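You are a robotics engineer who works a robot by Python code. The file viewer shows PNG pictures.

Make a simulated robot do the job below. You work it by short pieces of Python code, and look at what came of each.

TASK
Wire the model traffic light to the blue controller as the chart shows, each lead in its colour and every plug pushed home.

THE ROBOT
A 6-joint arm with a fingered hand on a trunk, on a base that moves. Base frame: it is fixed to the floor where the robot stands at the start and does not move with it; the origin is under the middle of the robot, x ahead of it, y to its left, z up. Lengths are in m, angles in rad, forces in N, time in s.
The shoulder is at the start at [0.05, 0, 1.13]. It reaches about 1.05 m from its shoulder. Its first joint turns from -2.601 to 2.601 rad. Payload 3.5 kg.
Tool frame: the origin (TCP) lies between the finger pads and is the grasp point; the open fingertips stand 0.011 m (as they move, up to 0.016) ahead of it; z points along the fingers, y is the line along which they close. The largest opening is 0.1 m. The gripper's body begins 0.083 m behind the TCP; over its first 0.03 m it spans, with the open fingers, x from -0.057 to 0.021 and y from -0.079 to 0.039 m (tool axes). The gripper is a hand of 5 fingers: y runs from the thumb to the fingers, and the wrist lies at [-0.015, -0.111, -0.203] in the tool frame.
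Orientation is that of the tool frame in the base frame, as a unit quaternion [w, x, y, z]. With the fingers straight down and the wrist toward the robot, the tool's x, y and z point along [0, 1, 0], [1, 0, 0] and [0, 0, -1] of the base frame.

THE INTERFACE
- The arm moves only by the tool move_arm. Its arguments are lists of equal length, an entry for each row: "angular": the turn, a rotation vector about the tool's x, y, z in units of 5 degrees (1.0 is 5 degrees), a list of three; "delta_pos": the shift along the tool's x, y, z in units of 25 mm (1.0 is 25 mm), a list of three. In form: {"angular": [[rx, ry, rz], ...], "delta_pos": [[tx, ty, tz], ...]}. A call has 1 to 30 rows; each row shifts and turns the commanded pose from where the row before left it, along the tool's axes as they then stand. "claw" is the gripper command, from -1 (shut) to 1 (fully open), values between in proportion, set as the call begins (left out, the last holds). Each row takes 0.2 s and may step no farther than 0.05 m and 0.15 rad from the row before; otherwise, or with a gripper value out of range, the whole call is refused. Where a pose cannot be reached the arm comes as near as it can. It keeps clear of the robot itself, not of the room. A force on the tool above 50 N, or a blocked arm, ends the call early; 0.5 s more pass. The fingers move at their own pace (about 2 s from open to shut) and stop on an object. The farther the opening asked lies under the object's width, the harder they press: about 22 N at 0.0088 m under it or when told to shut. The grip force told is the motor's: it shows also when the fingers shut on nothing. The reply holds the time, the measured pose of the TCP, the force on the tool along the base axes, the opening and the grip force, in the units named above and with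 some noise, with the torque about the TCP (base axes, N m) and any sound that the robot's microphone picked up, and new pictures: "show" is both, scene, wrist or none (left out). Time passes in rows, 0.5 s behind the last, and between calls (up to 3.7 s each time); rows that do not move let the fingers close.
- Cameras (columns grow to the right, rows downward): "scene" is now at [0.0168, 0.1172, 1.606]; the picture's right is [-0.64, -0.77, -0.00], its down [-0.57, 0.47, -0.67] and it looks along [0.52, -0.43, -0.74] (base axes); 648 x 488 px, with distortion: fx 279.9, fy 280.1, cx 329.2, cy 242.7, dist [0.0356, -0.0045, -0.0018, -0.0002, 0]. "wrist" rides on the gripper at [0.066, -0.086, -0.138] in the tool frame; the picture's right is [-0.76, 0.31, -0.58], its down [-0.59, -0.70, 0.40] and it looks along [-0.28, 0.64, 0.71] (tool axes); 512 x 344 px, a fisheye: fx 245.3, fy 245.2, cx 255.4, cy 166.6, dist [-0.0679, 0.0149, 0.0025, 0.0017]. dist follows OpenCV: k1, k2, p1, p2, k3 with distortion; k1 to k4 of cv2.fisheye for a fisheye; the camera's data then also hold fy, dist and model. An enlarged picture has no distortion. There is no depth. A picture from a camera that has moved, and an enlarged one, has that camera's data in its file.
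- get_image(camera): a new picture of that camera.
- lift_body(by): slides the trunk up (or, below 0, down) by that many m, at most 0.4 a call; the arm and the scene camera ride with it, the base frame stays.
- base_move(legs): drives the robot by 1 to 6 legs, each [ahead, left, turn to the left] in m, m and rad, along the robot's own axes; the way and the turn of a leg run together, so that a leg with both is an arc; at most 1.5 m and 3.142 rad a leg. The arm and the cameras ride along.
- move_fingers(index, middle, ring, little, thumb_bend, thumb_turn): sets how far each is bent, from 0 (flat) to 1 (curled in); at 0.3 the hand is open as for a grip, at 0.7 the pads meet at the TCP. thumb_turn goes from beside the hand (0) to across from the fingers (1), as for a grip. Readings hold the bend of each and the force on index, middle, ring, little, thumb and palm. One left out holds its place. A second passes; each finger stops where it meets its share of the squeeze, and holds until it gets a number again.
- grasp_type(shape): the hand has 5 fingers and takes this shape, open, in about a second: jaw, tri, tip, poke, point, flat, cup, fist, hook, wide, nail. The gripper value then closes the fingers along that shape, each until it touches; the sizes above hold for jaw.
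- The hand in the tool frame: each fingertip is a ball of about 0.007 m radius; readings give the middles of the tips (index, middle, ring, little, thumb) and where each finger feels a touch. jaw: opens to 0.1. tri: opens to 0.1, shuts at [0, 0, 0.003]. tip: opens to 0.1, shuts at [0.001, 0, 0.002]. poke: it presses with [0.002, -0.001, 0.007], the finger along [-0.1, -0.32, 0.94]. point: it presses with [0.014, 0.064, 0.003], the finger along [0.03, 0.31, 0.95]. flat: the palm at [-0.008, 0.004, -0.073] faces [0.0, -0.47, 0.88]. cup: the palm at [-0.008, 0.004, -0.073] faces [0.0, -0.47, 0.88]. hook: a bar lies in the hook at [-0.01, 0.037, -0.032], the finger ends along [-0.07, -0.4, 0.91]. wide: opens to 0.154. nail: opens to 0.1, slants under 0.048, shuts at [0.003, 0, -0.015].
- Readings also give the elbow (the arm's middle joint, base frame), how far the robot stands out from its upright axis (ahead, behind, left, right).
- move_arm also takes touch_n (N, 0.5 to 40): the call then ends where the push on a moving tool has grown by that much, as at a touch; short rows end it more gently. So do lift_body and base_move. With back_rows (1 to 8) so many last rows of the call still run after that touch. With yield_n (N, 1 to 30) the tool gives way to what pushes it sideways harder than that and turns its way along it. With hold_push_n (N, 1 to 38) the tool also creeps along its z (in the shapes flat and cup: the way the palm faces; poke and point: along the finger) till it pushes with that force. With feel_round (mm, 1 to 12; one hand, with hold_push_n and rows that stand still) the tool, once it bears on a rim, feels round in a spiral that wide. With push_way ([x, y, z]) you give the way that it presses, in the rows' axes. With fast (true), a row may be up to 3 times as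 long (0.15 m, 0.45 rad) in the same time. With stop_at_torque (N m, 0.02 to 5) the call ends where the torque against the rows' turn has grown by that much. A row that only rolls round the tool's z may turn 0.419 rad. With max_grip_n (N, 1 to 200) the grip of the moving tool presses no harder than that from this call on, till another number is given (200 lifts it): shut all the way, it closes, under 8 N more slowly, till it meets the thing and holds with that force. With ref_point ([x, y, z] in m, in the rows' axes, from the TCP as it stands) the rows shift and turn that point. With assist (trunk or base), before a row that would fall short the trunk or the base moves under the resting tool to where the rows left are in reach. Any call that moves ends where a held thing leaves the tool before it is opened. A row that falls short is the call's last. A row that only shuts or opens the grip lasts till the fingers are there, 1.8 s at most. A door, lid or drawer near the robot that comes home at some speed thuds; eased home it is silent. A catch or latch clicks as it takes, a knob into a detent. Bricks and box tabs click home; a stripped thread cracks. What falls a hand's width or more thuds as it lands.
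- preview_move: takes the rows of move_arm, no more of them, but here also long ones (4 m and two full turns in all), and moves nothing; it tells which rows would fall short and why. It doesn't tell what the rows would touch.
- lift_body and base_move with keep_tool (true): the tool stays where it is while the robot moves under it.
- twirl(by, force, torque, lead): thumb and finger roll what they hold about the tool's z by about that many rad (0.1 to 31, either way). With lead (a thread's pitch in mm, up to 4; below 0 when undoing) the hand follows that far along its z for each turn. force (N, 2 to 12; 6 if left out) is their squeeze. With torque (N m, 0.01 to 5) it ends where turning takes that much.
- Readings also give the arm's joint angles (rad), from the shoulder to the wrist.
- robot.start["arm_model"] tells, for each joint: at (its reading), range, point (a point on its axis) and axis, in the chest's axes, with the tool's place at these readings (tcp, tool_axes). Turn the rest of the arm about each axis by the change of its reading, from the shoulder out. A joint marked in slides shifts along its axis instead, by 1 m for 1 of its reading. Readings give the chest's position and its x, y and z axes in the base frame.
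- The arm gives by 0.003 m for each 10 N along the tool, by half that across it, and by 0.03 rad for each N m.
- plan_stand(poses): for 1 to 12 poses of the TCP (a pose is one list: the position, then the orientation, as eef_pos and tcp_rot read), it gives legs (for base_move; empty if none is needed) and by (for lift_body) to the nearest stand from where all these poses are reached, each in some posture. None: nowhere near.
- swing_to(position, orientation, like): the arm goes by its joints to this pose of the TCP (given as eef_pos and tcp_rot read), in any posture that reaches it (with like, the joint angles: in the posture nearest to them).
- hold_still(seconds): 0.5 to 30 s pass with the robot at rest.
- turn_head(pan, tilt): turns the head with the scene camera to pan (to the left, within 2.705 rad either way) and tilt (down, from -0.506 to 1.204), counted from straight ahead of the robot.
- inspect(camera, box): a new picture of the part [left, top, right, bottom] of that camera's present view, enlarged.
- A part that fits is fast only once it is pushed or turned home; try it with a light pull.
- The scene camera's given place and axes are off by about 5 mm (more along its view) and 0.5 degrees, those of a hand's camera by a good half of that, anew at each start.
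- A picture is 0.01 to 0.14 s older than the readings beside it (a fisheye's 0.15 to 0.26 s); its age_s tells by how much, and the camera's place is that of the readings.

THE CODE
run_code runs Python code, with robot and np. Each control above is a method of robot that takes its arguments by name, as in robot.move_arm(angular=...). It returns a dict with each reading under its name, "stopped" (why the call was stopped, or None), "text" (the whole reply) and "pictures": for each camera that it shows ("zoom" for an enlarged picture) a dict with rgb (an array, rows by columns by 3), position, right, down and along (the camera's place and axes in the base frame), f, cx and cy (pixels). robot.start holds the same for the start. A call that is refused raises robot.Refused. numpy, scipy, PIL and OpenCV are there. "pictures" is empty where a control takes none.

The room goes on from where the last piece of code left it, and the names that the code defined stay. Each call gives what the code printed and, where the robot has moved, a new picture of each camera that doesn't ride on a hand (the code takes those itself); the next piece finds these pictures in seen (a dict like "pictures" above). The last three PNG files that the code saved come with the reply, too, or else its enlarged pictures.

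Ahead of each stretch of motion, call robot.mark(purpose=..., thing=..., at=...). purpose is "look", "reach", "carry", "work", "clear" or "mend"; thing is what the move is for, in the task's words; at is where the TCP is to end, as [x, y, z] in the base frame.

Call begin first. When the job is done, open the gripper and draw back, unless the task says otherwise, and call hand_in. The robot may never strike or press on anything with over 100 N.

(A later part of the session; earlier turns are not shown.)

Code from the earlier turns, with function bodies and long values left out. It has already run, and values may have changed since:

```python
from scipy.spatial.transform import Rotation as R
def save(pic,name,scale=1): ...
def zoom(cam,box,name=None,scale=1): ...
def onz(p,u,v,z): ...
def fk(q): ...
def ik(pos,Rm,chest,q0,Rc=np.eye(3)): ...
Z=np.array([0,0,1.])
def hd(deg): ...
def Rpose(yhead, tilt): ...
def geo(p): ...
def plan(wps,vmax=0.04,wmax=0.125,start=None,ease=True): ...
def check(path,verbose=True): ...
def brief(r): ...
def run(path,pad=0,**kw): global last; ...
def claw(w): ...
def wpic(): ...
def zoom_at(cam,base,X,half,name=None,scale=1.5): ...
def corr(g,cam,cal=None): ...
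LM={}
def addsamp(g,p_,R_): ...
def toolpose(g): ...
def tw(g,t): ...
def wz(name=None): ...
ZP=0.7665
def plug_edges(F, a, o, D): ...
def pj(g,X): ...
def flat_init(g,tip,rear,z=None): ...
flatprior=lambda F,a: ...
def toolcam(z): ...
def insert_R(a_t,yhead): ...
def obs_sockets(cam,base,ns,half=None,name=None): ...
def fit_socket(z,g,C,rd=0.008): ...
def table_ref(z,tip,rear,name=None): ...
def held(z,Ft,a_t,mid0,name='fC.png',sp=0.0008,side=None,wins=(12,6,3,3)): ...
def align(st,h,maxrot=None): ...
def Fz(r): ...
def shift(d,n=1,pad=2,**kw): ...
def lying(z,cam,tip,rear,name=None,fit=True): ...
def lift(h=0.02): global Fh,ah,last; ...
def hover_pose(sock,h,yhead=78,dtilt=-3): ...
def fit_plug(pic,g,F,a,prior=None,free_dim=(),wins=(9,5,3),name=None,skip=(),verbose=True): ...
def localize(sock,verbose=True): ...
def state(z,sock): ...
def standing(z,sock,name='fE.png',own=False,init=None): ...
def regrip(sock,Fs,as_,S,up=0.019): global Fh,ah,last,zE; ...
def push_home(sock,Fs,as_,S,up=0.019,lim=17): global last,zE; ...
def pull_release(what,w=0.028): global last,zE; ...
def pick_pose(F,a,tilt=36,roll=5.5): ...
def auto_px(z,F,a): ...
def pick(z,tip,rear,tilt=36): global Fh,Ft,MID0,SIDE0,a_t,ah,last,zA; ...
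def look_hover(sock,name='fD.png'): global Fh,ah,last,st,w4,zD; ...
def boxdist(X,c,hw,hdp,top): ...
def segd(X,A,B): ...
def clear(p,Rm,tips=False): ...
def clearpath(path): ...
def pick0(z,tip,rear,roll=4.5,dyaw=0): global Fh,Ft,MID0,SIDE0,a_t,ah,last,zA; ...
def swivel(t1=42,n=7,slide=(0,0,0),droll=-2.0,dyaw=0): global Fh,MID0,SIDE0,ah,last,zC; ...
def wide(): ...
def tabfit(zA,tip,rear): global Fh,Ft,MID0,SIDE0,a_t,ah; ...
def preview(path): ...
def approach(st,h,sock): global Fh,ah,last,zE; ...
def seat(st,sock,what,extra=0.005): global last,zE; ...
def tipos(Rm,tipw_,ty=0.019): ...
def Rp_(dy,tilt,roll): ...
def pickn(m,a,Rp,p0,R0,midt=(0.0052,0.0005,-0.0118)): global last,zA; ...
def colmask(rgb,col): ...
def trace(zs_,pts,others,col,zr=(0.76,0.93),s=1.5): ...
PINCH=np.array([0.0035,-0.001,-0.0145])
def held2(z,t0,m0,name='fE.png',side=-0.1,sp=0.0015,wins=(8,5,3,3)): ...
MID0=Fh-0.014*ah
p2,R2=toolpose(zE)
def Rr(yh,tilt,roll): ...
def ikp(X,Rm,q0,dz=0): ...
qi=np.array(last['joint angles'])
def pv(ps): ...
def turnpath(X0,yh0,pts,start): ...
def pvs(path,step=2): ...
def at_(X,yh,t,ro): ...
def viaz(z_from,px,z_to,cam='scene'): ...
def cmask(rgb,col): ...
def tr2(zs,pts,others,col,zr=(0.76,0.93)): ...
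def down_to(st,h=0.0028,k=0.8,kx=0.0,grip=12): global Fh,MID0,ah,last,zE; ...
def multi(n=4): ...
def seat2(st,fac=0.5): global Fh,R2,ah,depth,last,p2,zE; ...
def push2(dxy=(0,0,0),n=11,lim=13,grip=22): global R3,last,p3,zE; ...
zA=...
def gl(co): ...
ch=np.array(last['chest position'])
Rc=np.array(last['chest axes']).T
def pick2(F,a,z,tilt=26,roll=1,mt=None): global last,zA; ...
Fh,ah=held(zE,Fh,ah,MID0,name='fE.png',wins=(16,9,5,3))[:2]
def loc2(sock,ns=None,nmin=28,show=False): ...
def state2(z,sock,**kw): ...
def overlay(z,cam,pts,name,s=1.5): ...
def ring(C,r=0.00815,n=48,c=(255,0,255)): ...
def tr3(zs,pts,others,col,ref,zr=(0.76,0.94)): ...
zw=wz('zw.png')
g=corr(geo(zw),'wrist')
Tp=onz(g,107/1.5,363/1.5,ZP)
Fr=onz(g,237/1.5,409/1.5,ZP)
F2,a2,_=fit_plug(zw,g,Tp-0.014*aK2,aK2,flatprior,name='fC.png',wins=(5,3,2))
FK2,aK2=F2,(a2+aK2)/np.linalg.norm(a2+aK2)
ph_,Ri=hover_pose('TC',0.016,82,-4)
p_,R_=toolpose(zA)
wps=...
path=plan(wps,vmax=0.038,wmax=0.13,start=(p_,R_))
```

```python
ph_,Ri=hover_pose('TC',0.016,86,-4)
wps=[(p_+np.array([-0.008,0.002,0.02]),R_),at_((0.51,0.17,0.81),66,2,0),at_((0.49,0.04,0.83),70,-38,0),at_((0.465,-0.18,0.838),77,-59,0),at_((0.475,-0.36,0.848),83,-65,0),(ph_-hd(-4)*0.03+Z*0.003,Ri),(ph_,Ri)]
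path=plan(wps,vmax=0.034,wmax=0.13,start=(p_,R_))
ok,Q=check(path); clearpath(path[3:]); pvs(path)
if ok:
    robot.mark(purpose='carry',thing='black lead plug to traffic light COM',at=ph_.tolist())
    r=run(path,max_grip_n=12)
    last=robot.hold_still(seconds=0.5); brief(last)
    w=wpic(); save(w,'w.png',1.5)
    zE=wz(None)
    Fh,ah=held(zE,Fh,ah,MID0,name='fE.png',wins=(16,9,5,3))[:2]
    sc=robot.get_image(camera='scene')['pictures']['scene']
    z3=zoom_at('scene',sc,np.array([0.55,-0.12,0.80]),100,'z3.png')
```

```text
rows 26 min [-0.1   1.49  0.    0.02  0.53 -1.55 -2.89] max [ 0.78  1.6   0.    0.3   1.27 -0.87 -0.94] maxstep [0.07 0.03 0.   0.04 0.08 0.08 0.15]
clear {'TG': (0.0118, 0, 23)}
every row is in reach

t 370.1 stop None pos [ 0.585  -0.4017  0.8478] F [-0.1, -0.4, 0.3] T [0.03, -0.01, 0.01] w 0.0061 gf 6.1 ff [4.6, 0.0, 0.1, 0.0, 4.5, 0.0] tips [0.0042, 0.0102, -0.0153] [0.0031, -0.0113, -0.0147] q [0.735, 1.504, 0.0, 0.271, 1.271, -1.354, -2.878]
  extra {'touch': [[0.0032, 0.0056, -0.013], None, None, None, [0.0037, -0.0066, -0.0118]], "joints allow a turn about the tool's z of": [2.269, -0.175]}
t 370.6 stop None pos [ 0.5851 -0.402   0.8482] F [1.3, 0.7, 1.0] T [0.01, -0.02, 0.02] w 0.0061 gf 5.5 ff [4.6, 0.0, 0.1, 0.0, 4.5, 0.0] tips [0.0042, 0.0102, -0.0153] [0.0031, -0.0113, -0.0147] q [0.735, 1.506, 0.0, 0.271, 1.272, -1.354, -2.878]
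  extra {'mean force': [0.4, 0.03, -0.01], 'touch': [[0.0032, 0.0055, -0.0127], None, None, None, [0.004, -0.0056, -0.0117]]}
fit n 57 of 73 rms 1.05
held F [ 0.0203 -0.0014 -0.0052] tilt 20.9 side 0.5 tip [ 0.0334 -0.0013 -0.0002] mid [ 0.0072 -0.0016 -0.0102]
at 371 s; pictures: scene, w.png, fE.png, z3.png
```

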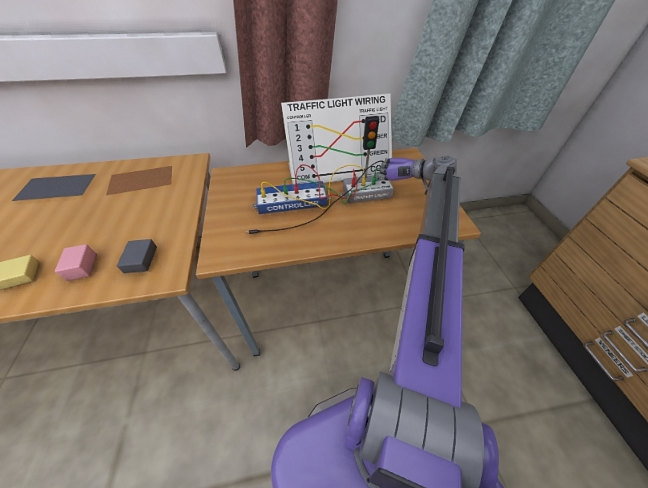

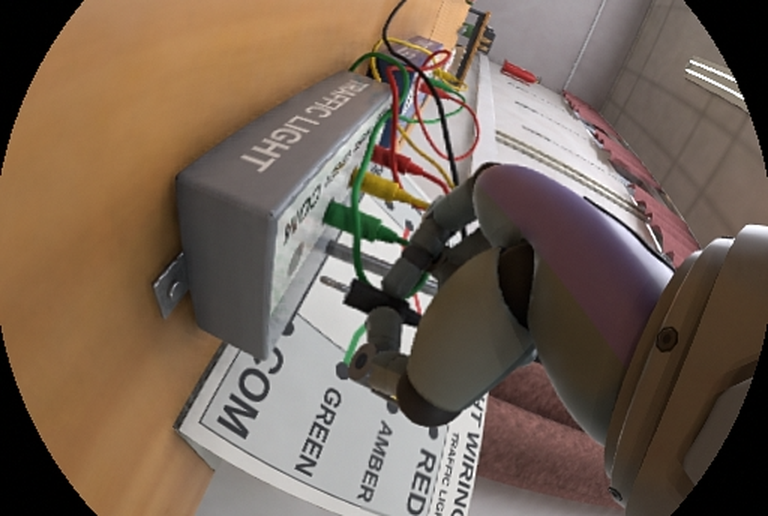

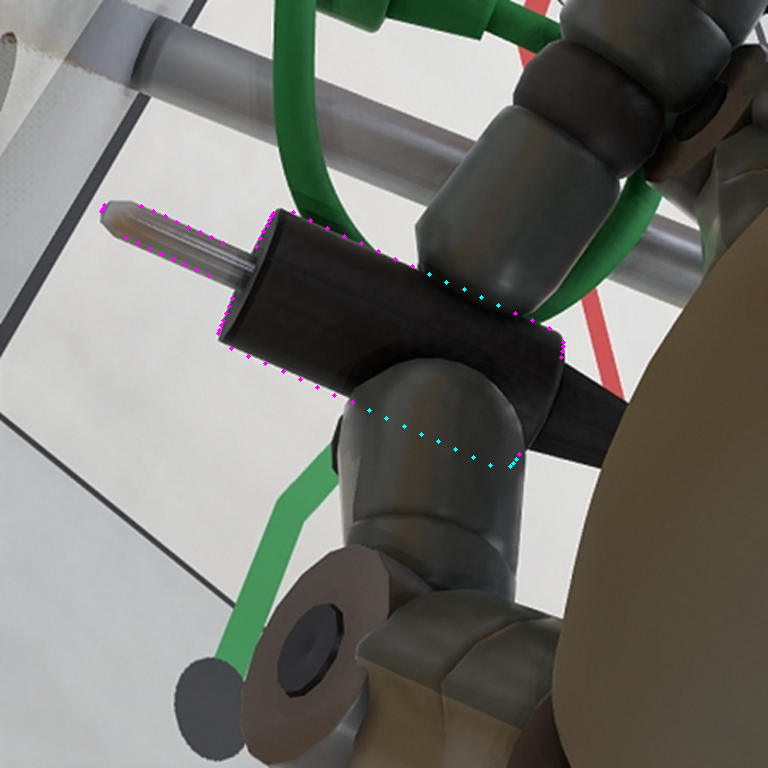

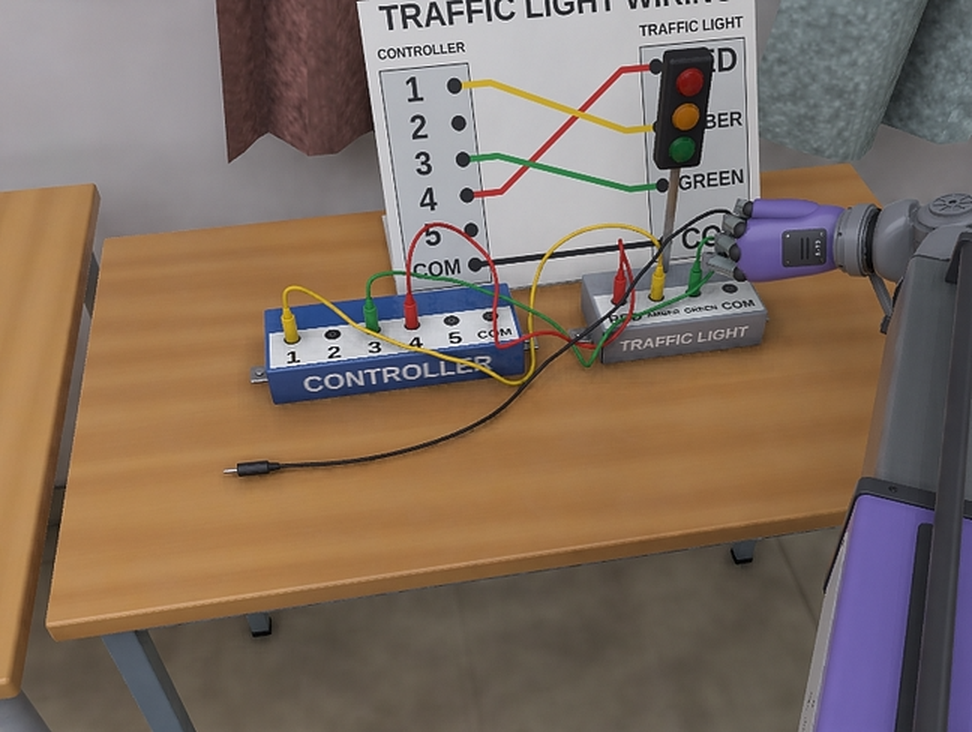

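```python
st=state2(zE,'TC')
robot.mark(purpose='work',thing='black lead plug into traffic light COM',at=(st[4]-Z*0.014-st[1]@(Fh+0.014*ah)).tolist())
down_to(st,h=0.0025,grip=12)
st=state2(zE,'TC')
p_,R_,tip,aw,S=st
z1=zoom('wrist',[196,166,236,206],None)
overlay(z1,'wrist',ring(S)+[(S,(255,255,0)),(tip,(0,255,255)),(np.r_[tip[:2],2*S[2]-tip[2]],(0,0,255))],'z1.png')
```

```text
TC [281.86 235.96   8.09  60.     0.05]
loc ['TC'] [-0.01  0.2   0.4 ] [-0.   0.  -0.   0.2  0.4]
tip-socket mm [ 3.92 -1.29 12.69] lean [-2.   1.7]
home [ 0.74  1.47  0.    0.27  1.27 -1.34 -2.92] {'Tbox': (0.0122, 0), 'TG': (0.0037, 4)} axis [-0.036  0.008 -0.999]
t 372.3 stop None pos [ 0.5813 -0.3994  0.8379] F [0.2, 0.1, -0.2] T [-0.04, 0.0, 0.02] w 0.0061 gf 5.0 ff [4.4, 0.1, 0.1, 0.0, 4.3, 0.0] tips [0.0042, 0.0102, -0.0153] [0.0031, -0.0113, -0.0147] q [0.735, 1.494, 0.0, 0.265, 1.264, -1.346, -2.902]
  extra {'touch': [[0.0031, 0.0064, -0.013], None, None, None, [0.003, -0.0056, -0.0121]], "joints allow a turn about the tool's z of": [2.269, -0.175]}
t 372.8 stop None pos [ 0.5813 -0.3993  0.8378] F [-0.2, 0.6, 0.0] T [0.05, -0.02, 0.04] w 0.0061 gf 5.0 ff [4.4, 0.0, 0.1, 0.0, 4.4, 0.0] tips [0.0042, 0.0102, -0.0153] [0.0031, -0.0113, -0.0147] q [0.735, 1.494, 0.0, 0.265, 1.264, -1.346, -2.902]
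  extra {'mean force': [0.28, 0.41, -0.24], 'touch': [[0.0023, 0.0061, -0.0131], None, None, None, [0.0033, -0.0059, -0.0117]]}
fit n 58 of 73 rms 1.06
held F [ 0.0202 -0.0012 -0.0048] tilt 21.0 side 0.8 tip [ 0.0332 -0.001   0.0002] mid [ 0.0071 -0.0013 -0.0099]
TC [269.48 236.28   8.12  60.     0.26]
loc ['TC'] [ 0.21 -0.67 -0.8 ] [ 0.1 -0.   0.2 -0.7 -0.8]
tip-socket mm [0.91 1.11 2.4 ] lean [-1.9  0.7]
at 373 s; pictures: scene, zE.png, fE.png, z1.png
```

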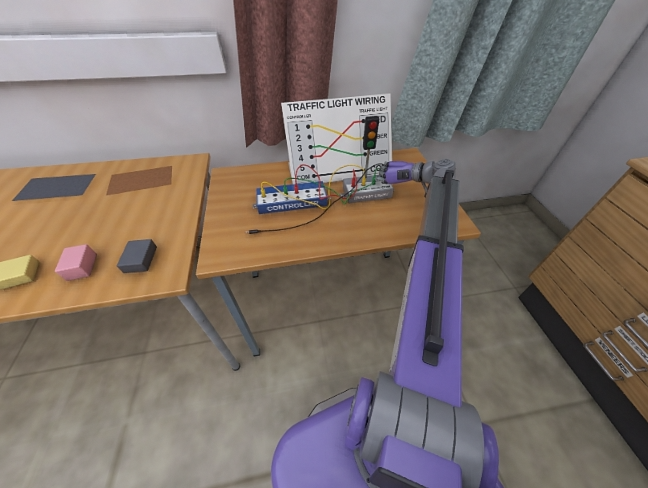

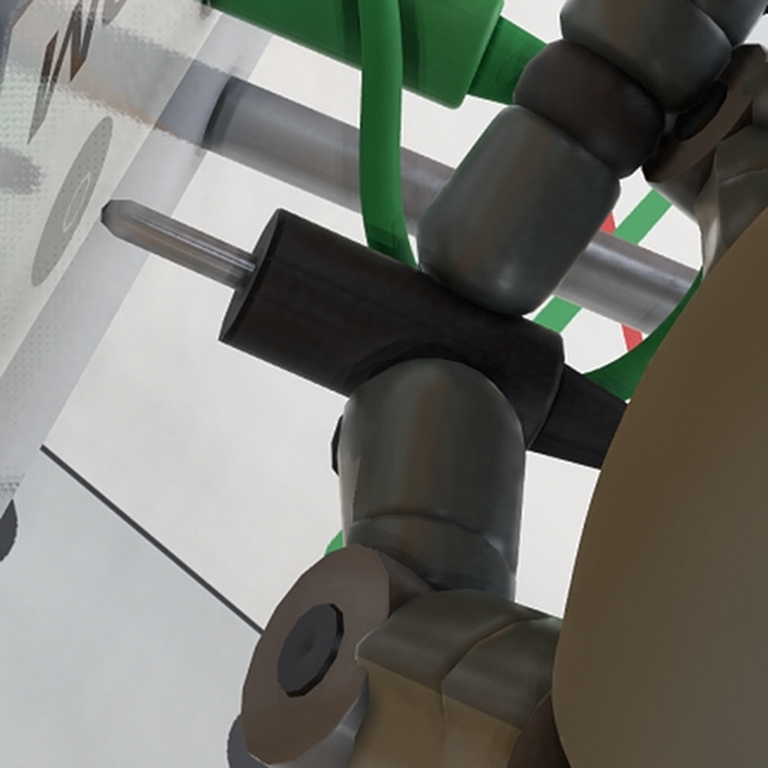

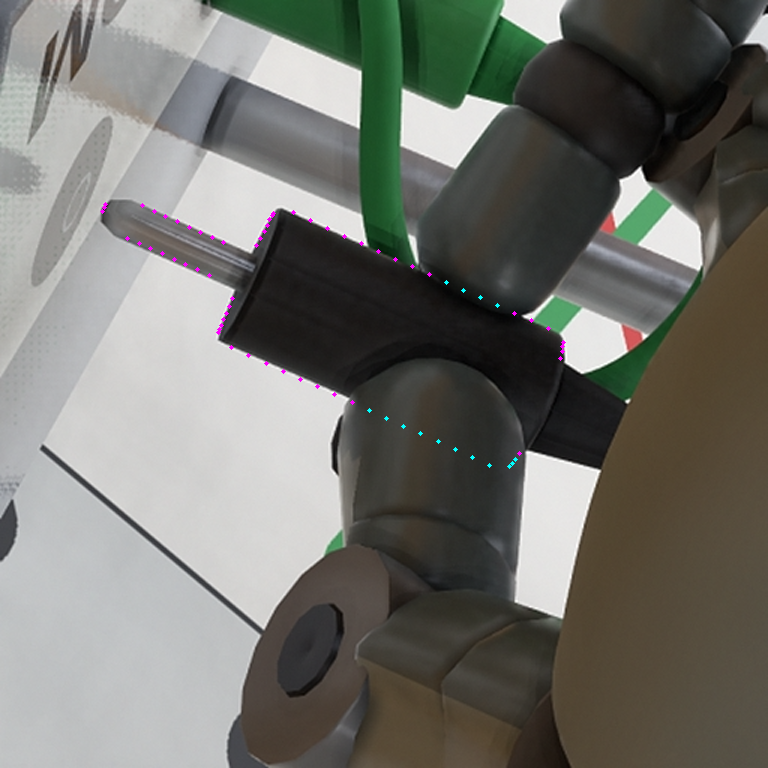

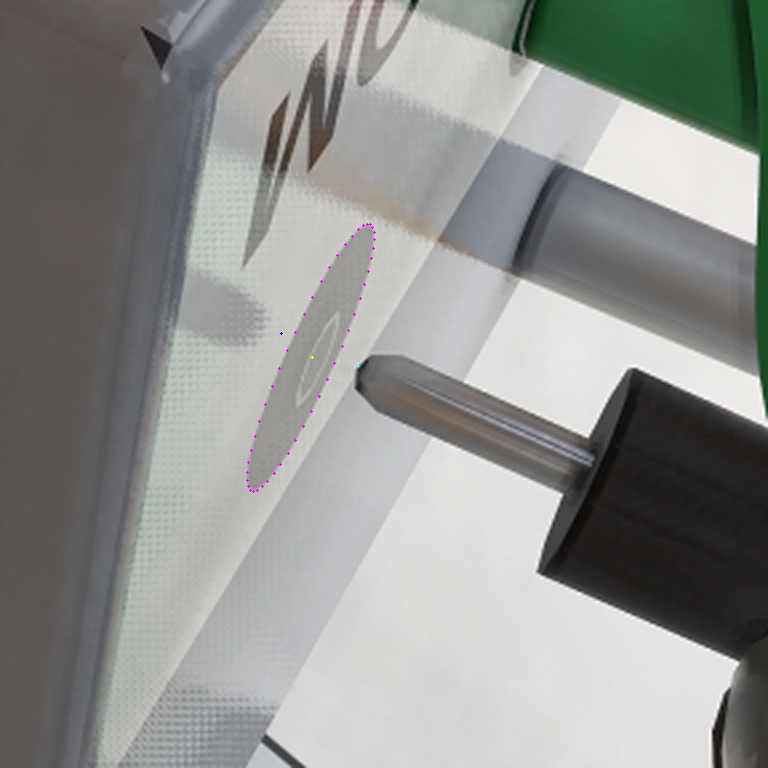

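```python
zb=zoom('wrist',[203,158,298,253],None)
zb2=dict(zb); zb2['rgb']=np.clip(255*(zb['rgb']/255.)**0.6,0,255).astype(np.uint8); save(zb2,'zb.png',1.5)
gt=toolcam(zb); m0=Fh-0.014*ah
for t0,s0 in ((14,-0.05),(17,-0.03)):
    a0=np.array([np.cos(np.radians(t0)),s0,np.sin(np.radians(t0))]); a0/=np.linalg.norm(a0)
    # keep the picture position of pinch point and tip
    v=m0-gt['position']; v/=np.linalg.norm(v)
    tt=Fh+0.014*ah; vt=tt-gt['position']; vt/=np.linalg.norm(vt)
    back=0.028*np.radians(21-t0)*1.2
    tt2=tt-vt*(back+0.001); mm=m0-v*0.001
    a0=(tt2-mm)/np.linalg.norm(tt2-mm)
    F_,a_,_=fit_plug(zb,gt,tt2-0.014*a0,a0,lambda F,a:np.array([((F-0.014*a)-mm)@v/0.002]),name='fE%d.png'%t0,wins=(4,3,2))
    print('tilt',np.degrees(np.arctan2(a_[2],a_[0])).round(1),'side',np.degrees(np.arcsin(a_[1])).round(1),'mid',F_-0.014*a_,'tip-S',((p_+R_@(F_+0.014*a_)-S)*1000).round(1))
```

```text
fit n 58 of 73 rms 0.98
tilt 13.9 side -3.9 mid [ 0.0069 -0.0012 -0.0097] tip-S [-2.4 -0.8  2.9]
fit n 58 of 73 rms 0.98
tilt 13.9 side -3.9 mid [ 0.0069 -0.0012 -0.0097] tip-S [-2.4 -0.8  2.9]
at 373 s; pictures: zb.png, fE14.png, fE17.png
```

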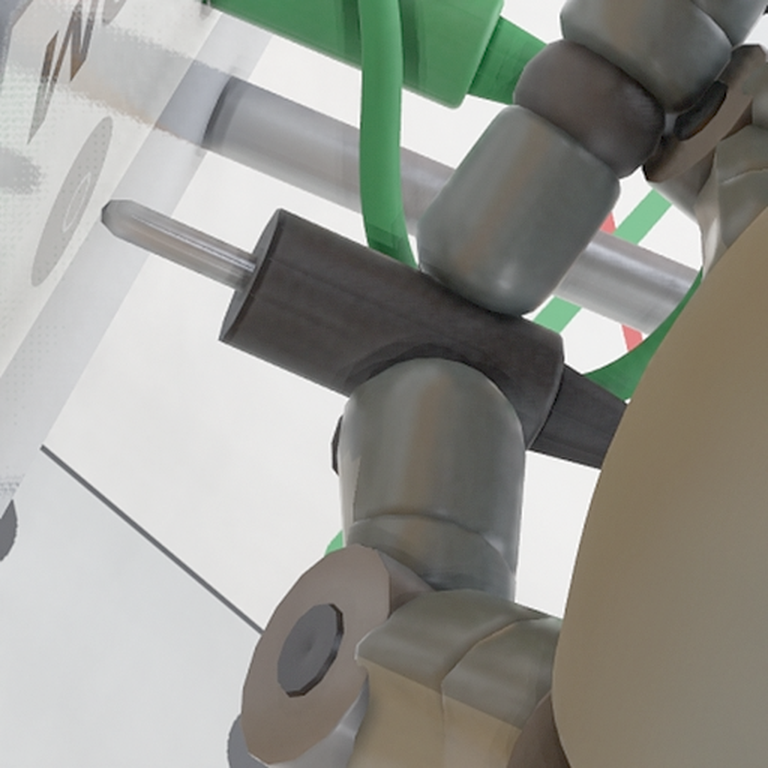

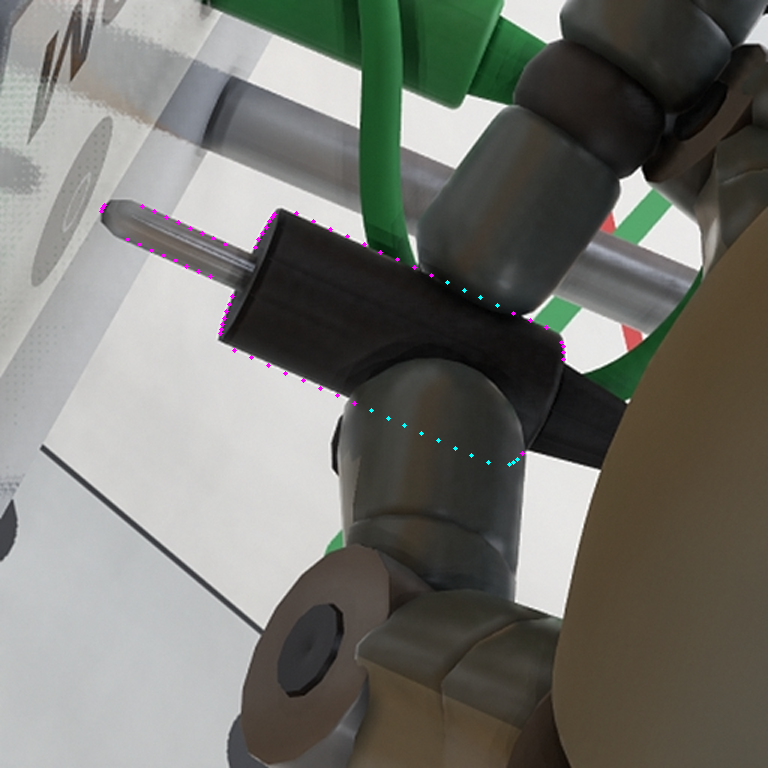

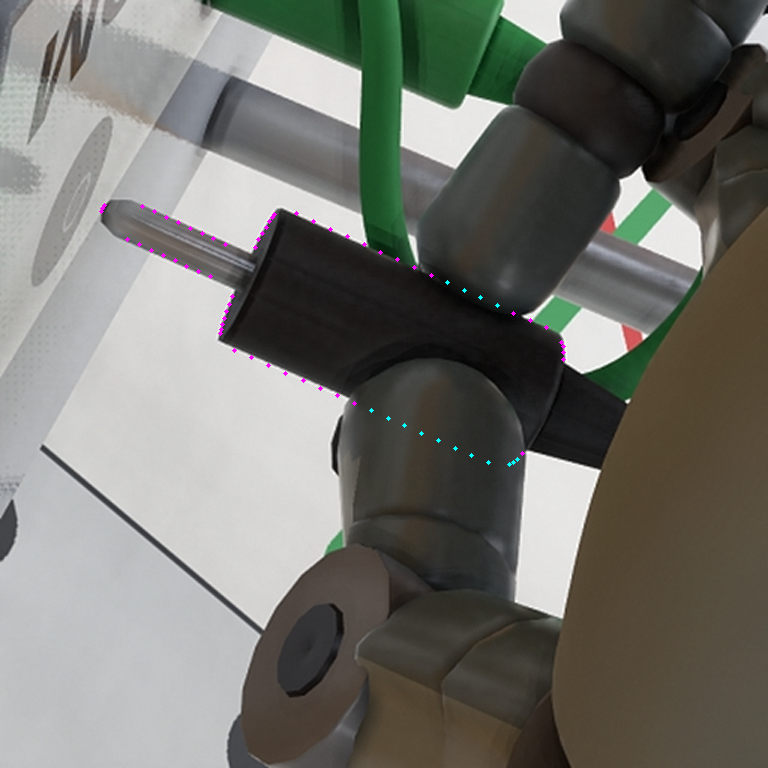

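```python
Fh,ah=F_,a_
def refit(name='fE.png',sp=0.002):
    global Fh,ah,zE
    zE=wz(None); gt=toolcam(zE); m0=Fh-0.014*ah; v=m0-gt['position']; v/=np.linalg.norm(v)
    Fh,ah,_=fit_plug(zE,gt,Fh,ah,lambda F,a:np.array([((F-0.014*a)-m0)@v/sp]),name=name,wins=(4,3,2))
    print('tilt',np.degrees(np.arctan2(ah[2],ah[0])).round(1),'side',np.degrees(np.arcsin(ah[1])).round(1),'mid',Fh-0.014*ah)
def mirror(st,name='z1.png'):
    p_,R_,tip,aw,S=st
    z1=zoom('wrist',[196,166,236,206],None)
    overlay(z1,'wrist',ring(S)+[(S,(255,255,0)),(tip,(0,255,255)),(np.r_[tip[:2],2*S[2]-tip[2]],(0,0,255))],name)
tip=p_+R_@(Fh+0.014*ah); aw=R_@ah
yv=R_[:,1].copy(); yv[2]=0; yv/=np.linalg.norm(yv); fv=np.cross(yv,Z); rv=np.cross(aw,-Z)
Rn=R.from_rotvec(fv*(rv@fv)*0.55+yv*(rv@yv)*0.22).as_matrix()@R_
TIP=Fh+0.014*ah; pn=S+Z*0.0016+np.array([0.0003,0.0001,0])-Rn@TIP
phm=S+Z*0.0165-Rn@PINCH
print('home',ik(phm,Rn,ch,np.array(last['joint angles']),Rc).round(3),clear(phm,Rn),(Rn@ah).round(3))
path=plan([(pn,Rn)],vmax=0.003,wmax=0.025,start=(p_,R_))
r=run(path)
last=robot.hold_still(seconds=0.5); brief(last)
refit(); st=state2(zE,'TC'); mirror(st)
```

```text
home [ 0.744  1.453  0.     0.27   1.324 -1.348 -2.948] {'Tbox': (0.0086, 13), 'TG': (0.0033, 4)} [-0.124 -0.025 -0.992]
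t 373.7 stop None pos [ 0.5816 -0.3989  0.8374] F [0.3, -0.4, -0.3] T [0.04, 0.02, 0.08] w 0.0061 gf 5.3 ff [4.4, 0.0, 0.0, 0.0, 4.2, 0.0] tips [0.0042, 0.0102, -0.0153] [0.0031, -0.0113, -0.0147] q [0.74, 1.482, 0.0, 0.267, 1.312, -1.349, -2.922]
  extra {'touch': [[0.003, 0.0058, -0.013], None, None, None, [0.0039, -0.0055, -0.0114]], "joints allow a turn about the tool's z of": [2.094, -0.175]}
t 374.2 stop None pos [ 0.5816 -0.399   0.8373] F [-0.7, 0.6, 0.1] T [0.01, -0.02, 0.01] w 0.0061 gf 5.5 ff [4.5, 0.0, 0.0, 0.0, 4.3, 0.1] tips [0.0042, 0.0102, -0.0153] [0.0031, -0.0113, -0.0147] q [0.74, 1.482, 0.0, 0.267, 1.312, -1.349, -2.923]
  extra {'mean force': [0.08, 0.14, -0.57], 'touch': [[0.0028, 0.0057, -0.013], None, None, None, [0.0039, -0.0059, -0.0118]]}
fit n 58 of 73 rms 0.93
tilt 14.0 side -3.8 mid [ 0.0069 -0.0012 -0.0097]
TC [266.95 238.86   8.08  60.     0.21]
loc ['TC'] [ 0.48 -0.97 -0.38] [ 0.1 -0.1  0.5 -1.  -0.4]
tip-socket mm [0.51 0.94 1.86] lean [-7.1 -1.7]
at 374 s; pictures: scene, fE.png, z1.png
```

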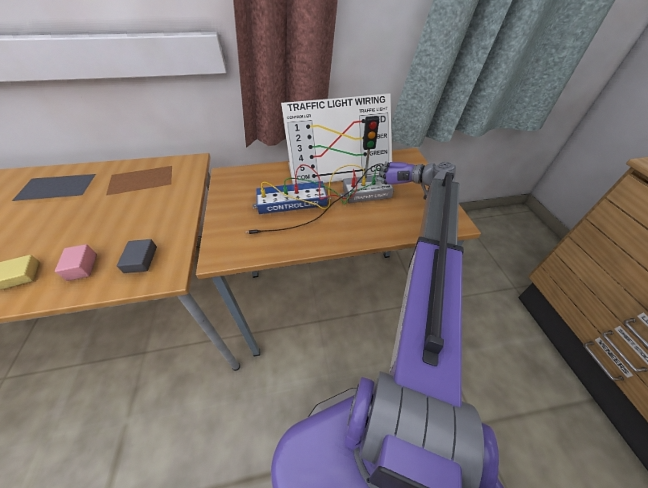

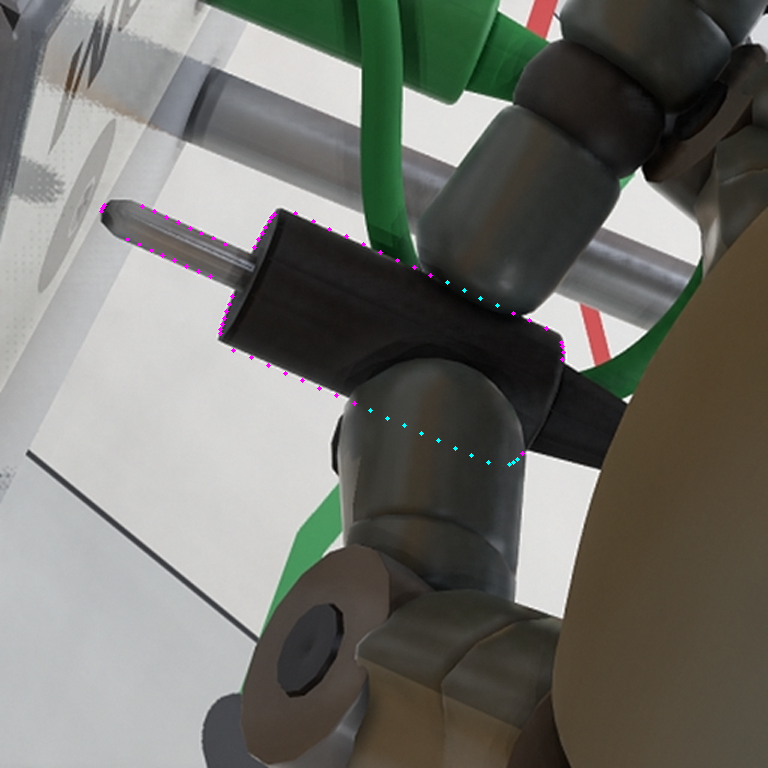

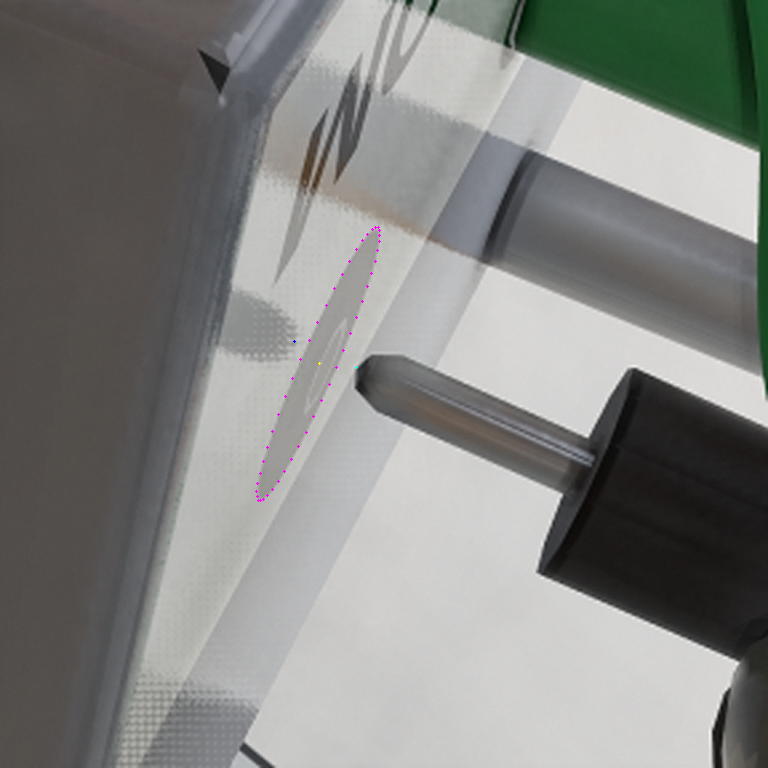

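```python
p_,R_,tip,aw,S=st
S2=tip+np.array([0.0001,-0.0006,0]); S2[2]=S[2]
seat2((p_,R_,tip,aw,S2),fac=1.0)
```

```text
t 376.2 stop stopped in row 6: the force on the tool changed by as much as was asked; the commanded pose now lies on the row's line, as far along as the tool got pos [ 0.5817 -0.3991  0.833 ] F [-0.1, 0.3, 0.7] T [0.01, 0.01, 0.01] w 0.0041 gf 8.2 ff [7.1, 0.0, 0.1, 0.0, 6.9, 0.1] tips [0.0042, 0.0102, -0.0153] [0.0031, -0.0111, -0.0148] q [0.74, 1.475, 0.0, 0.267, 1.312, -1.347, -2.929]
  extra {'touch': [[0.0007, 0.0066, -0.0103], None, None, None, [0.0013, -0.0059, -0.0087]], "joints allow a turn about the tool's z of": [2.094, -0.175], 'stopped in row 6': "the force on the tool changed by as much as was asked; the commanded pose now lies on the row's line, as far along as the tool got"}
t 376.8 stop None pos [ 0.5818 -0.399   0.8333] F [0.2, 0.6, 2.0] T [0.03, 0.04, 0.01] w 0.0041 gf 5.8 ff [5.2, 0.1, 0.1, 0.1, 5.0, 0.0] tips [0.0042, 0.0102, -0.0153] [0.0031, -0.0111, -0.0148] q [0.74, 1.475, 0.0, 0.267, 1.312, -1.347, -2.929]
  extra {'mean force': [-0.41, -0.05, 1.52], 'touch': [[0.0022, 0.0064, -0.0111], None, None, None, [0.0022, -0.0059, -0.0086]]}
moved [-0.3101 -0.4367 -4.7319] by reading -4.0000000000000036
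fit n 57 of 73 rms 0.9
F [ 0.0199 -0.0015 -0.0052] tilt 10.8 side -3.0 mid [ 0.0061 -0.0008 -0.0078]
tip-S [-0.0129  0.9058 -2.5707] [-0.1793 -0.0124 -0.9837]
at 377 s; pictures: scene, zE.png, fE.png
```

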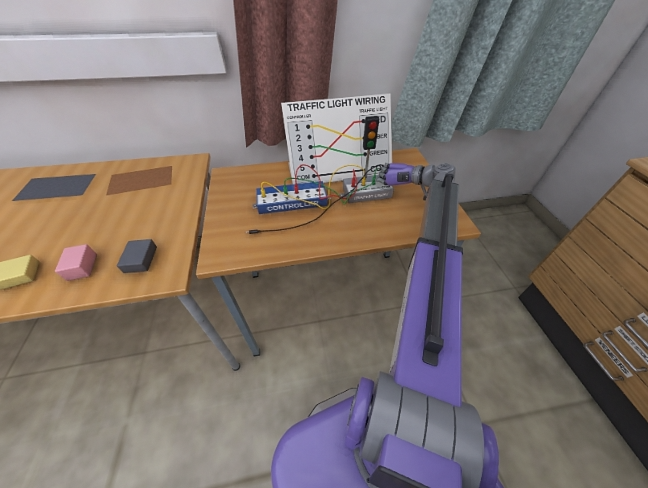

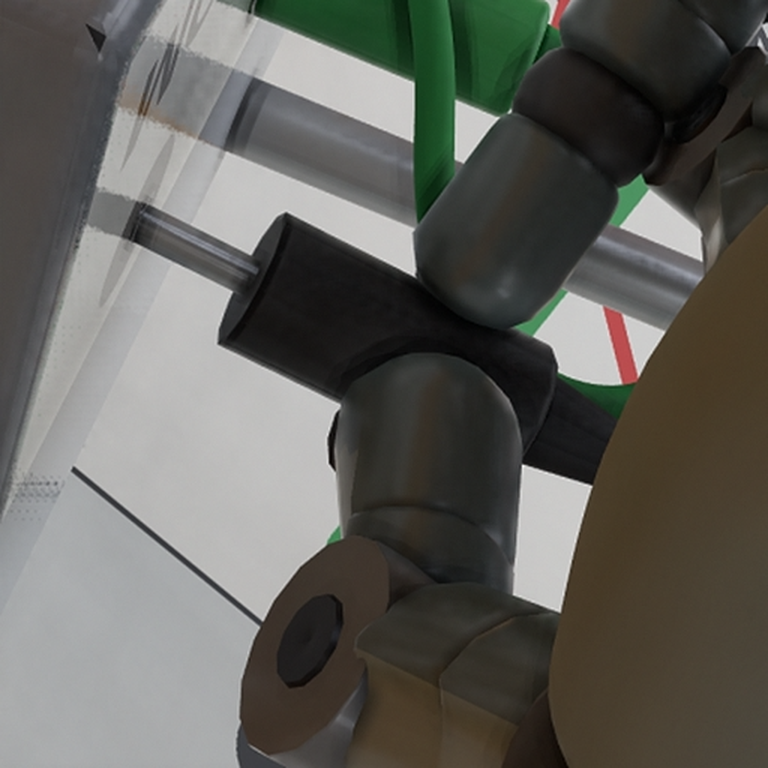

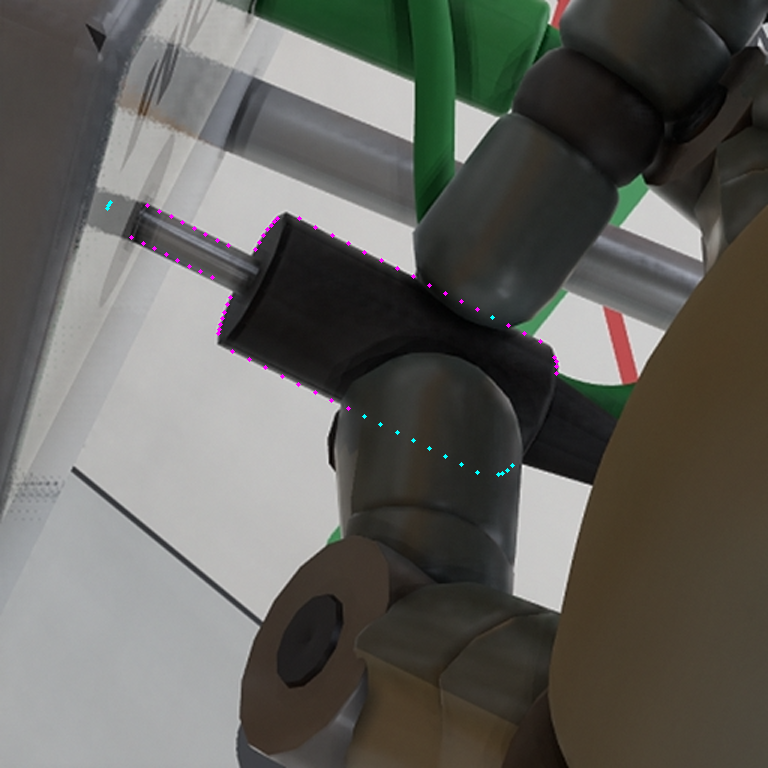

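```python
aw=R2@ah; d=np.r_[aw[:2]*0.028,0]; print(d)
r=run([(p2,R2)]+[(p2+d*k_-Z*0.0006*k_,R2) for k_ in (0.25,0.55,0.85,1.0)])
last=robot.hold_still(seconds=0.5); brief(last)
zE=wz('zE.png'); p1=p2; p2,R2=toolpose(zE); print('moved',(p2-p1)*1000)
tw_=p1+R2@(Fh+0.014*ah); m0=Fh-0.014*ah
a0=R2.T@(-Z)*0.7+ah*0.3; a0/=np.linalg.norm(a0)
F_,a_=held2(zE,np.degrees(np.arctan2(a0[2],a0[0])),m0,side=a0[1],wins=(9,5,3)); print(R2@a_)
```

```text
[-0.005  -0.0003  0.    ]
t 378.1 stop None pos [ 0.5778 -0.4001  0.8323] F [-0.1, -0.4, 0.7] T [0.03, 0.02, -0.05] w 0.004 gf 5.6 ff [5.5, 0.0, 0.0, 0.1, 5.1, 0.0] tips [0.0042, 0.0096, -0.0155] [0.0031, -0.0111, -0.0148] q [0.744, 1.473, 0.0, 0.265, 1.314, -1.351, -2.932]
  extra {'touch': [[0.0014, 0.0058, -0.0105], None, None, None, [0.0007, -0.0063, -0.0083]], "joints allow a turn about the tool's z of": [2.094, -0.175]}
t 378.6 stop None pos [ 0.5778 -0.4     0.8324] F [-0.1, 0.4, 0.0] T [-0.01, -0.01, 0.01] w 0.004 gf 5.8 ff [5.4, 0.1, 0.0, 0.0, 5.1, 0.0] tips [0.0042, 0.0096, -0.0155] [0.0031, -0.0111, -0.0148] q [0.744, 1.473, 0.0, 0.265, 1.314, -1.351, -2.932]
  extra {'mean force': [0.03, -0.11, 0.66], 'touch': [[0.0022, 0.0057, -0.0099], None, None, None, [0.0017, -0.006, -0.0086]]}
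moved [-5.3837 -0.5557 -2.1775]
fit n 57 of 73 rms 0.82
F [ 0.0189 -0.0013 -0.0031] tilt 16.2 side -3.8 mid [ 0.0055 -0.0004 -0.007 ]
[-0.0862 -0.0321 -0.9958]
at 379 s; pictures: scene, zE.png, fE.png
```

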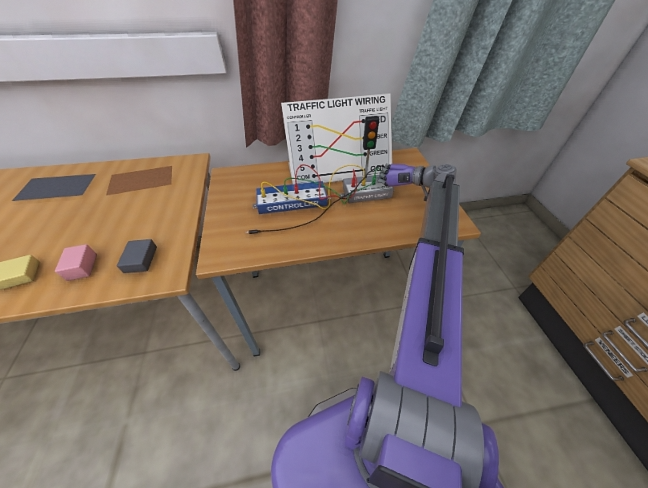

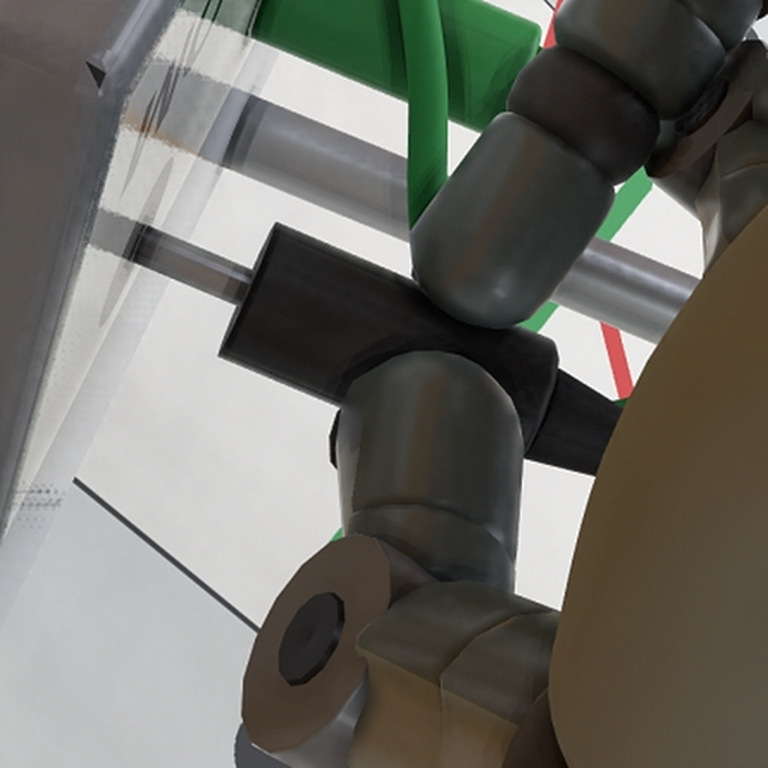

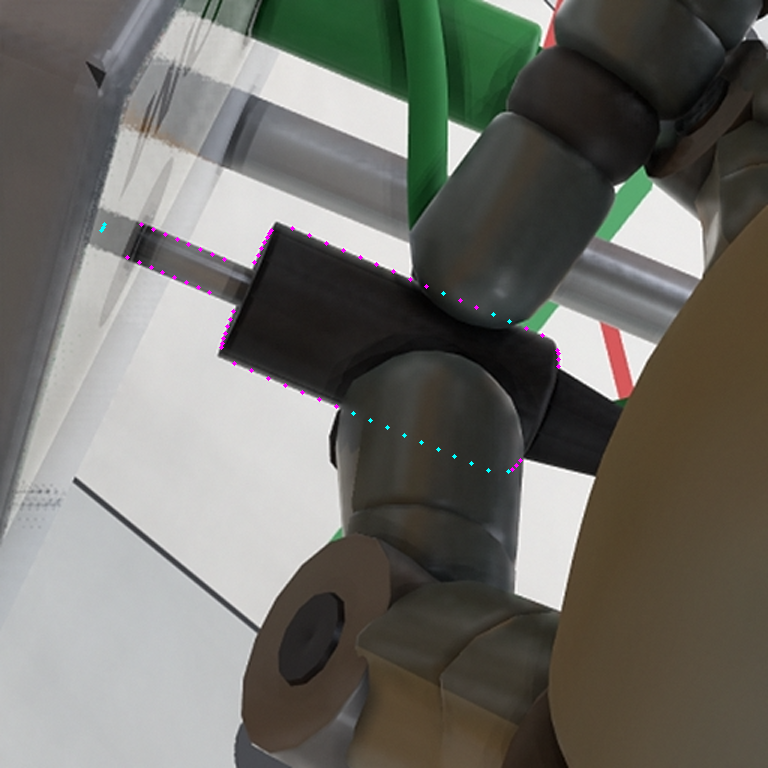

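```python
Fh,ah=F_,a_
push2(dxy=(-0.0014,-0.0006,0),n=11,lim=13,grip=18)
z1=zoom('wrist',[206,170,266,230],'z1.png',1.5)
```

```text
t 381.5 stop None pos [ 0.5731 -0.3991  0.8169] F [-5.8, 0.8, 1.7] T [0.03, 0.01, 0.01] w 0.0 gf 17.9 ff [0.1, 0.0, 0.0, 0.0, 0.1, 0.0] tips [0.004, 0.0049, -0.0177] [0.0026, -0.0041, -0.0175] q [0.747, 1.452, 0.0, 0.264, 1.318, -1.349, -2.953]
  extra {"joints allow a turn about the tool's z of": [2.094, 0.0]}
t 382.0 stop None pos [ 0.5731 -0.399   0.8169] F [-6.0, 1.1, 2.7] T [-0.02, 0.01, -0.03] w 0.0 gf 18.5 ff [0.0, 0.0, 0.1, 0.1, 0.0, 0.0] tips [0.0044, 0.0035, -0.0162] [0.0026, -0.0041, -0.0175] q [0.747, 1.452, 0.0, 0.264, 1.318, -1.349, -2.953]
  extra {'mean force': [-6.58, 1.01, 1.53]}
moved [ -4.112    0.6921 -12.8244]
at 382 s; pictures: scene, zE.png, z1.png
```

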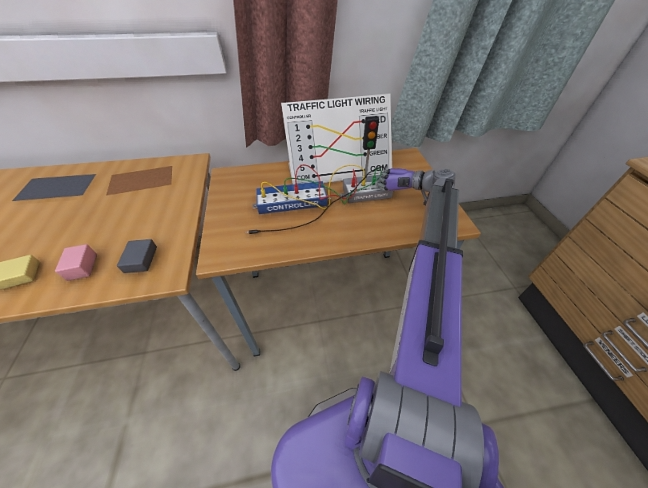

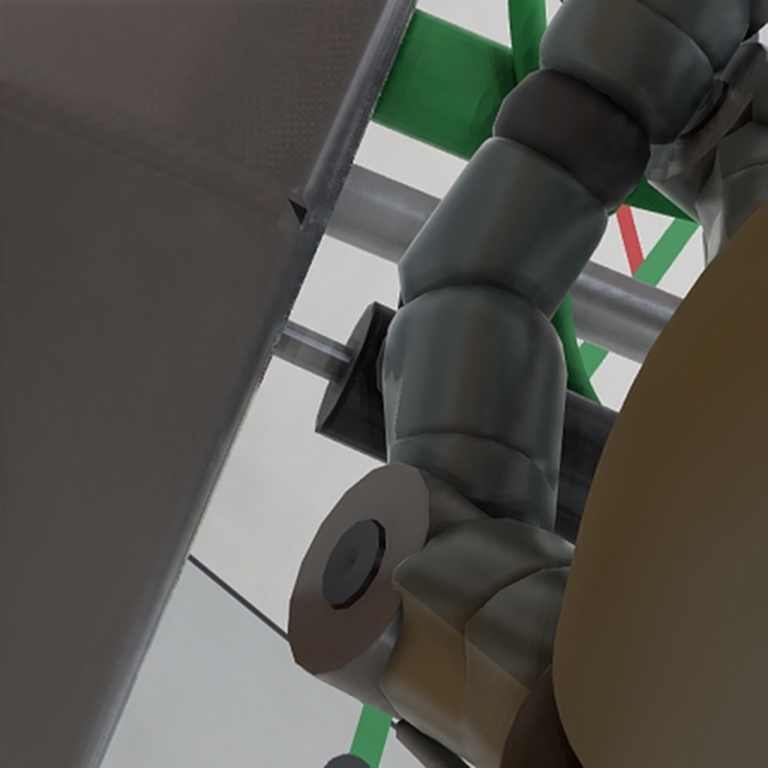

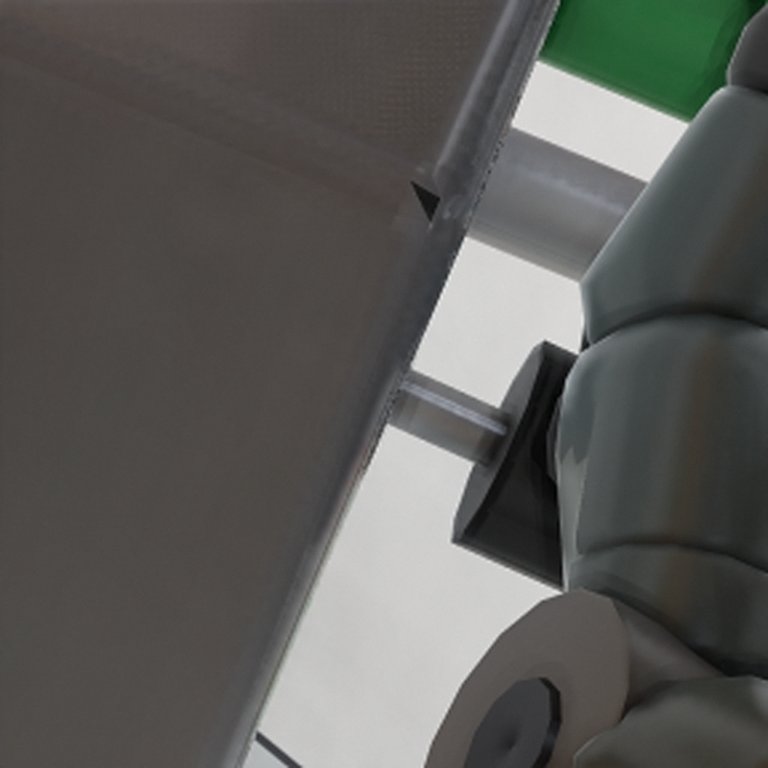

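```python
p_,R_=toolpose(zE)
Sx=LM['TC']+np.array([0.0003,-0.0007,0])
Rn=R.from_rotvec(hd(-4)*np.radians(0)).as_matrix()@R_
print(R_[:,1],R_[:,2])
Rn=Rpose(86,-67)
pg=Sx+Z*(0.007+0.018)-Rn@PINCH
print(ik(pg-Z*0.008,Rn,ch,np.array(last['joint angles']),Rc).round(2),clear(pg-Z*0.008,Rn))
robot.mark(purpose='mend',thing='black lead plug, half in traffic light COM',at=pg.tolist())
back=-hd(-4)
path=[(p_,R_)]+plan([(pg+back*0.011,Rn)],vmax=0.005,wmax=0.03,start=(p_+back*0.004,R_))
r=run(path,pad=2,claw=claw(0.023))
last=robot.hold_still(seconds=0.5); brief(last)
zE=wz('zE.png')
```

```text
[0.0601 0.9977 0.03  ] [ 0.9325 -0.0455 -0.3582]
[ 0.74  1.47  0.    0.27  1.27 -1.33 -2.92] {'Tbox': (0.0098, 0), 'TG': (0.002, 4)}
t 383.3 stop None pos [ 0.5733 -0.4003  0.8269] F [0.5, 0.8, -0.4] T [0.03, -0.02, 0.04] w 0.0223 gf 0.1 ff [0.0, 0.1, 0.0, 0.1, 0.0, 0.0] tips [0.003, 0.0191, -0.0136] [0.0013, -0.0189, -0.0151] q [0.742, 1.477, 0.0, 0.26, 1.271, -1.339, -2.916]
  extra {'mean force': [-0.39, 0.09, -0.2], "joints allow a turn about the tool's z of": [2.094, -0.175]}
t 383.8 stop None pos [ 0.5731 -0.4003  0.8266] F [-0.5, 0.0, -0.4] T [0.0, 0.0, -0.01] w 0.0223 gf 0.1 ff [0.0, 0.0, 0.0, 0.2, 0.1, 0.1] tips [0.003, 0.0191, -0.0136] [0.0013, -0.0189, -0.0151] q [0.742, 1.477, 0.0, 0.26, 1.272, -1.339, -2.916]
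  extra {'mean force': [0.05, 0.09, 0.07]}
at 384 s; pictures: scene, zE.png
```

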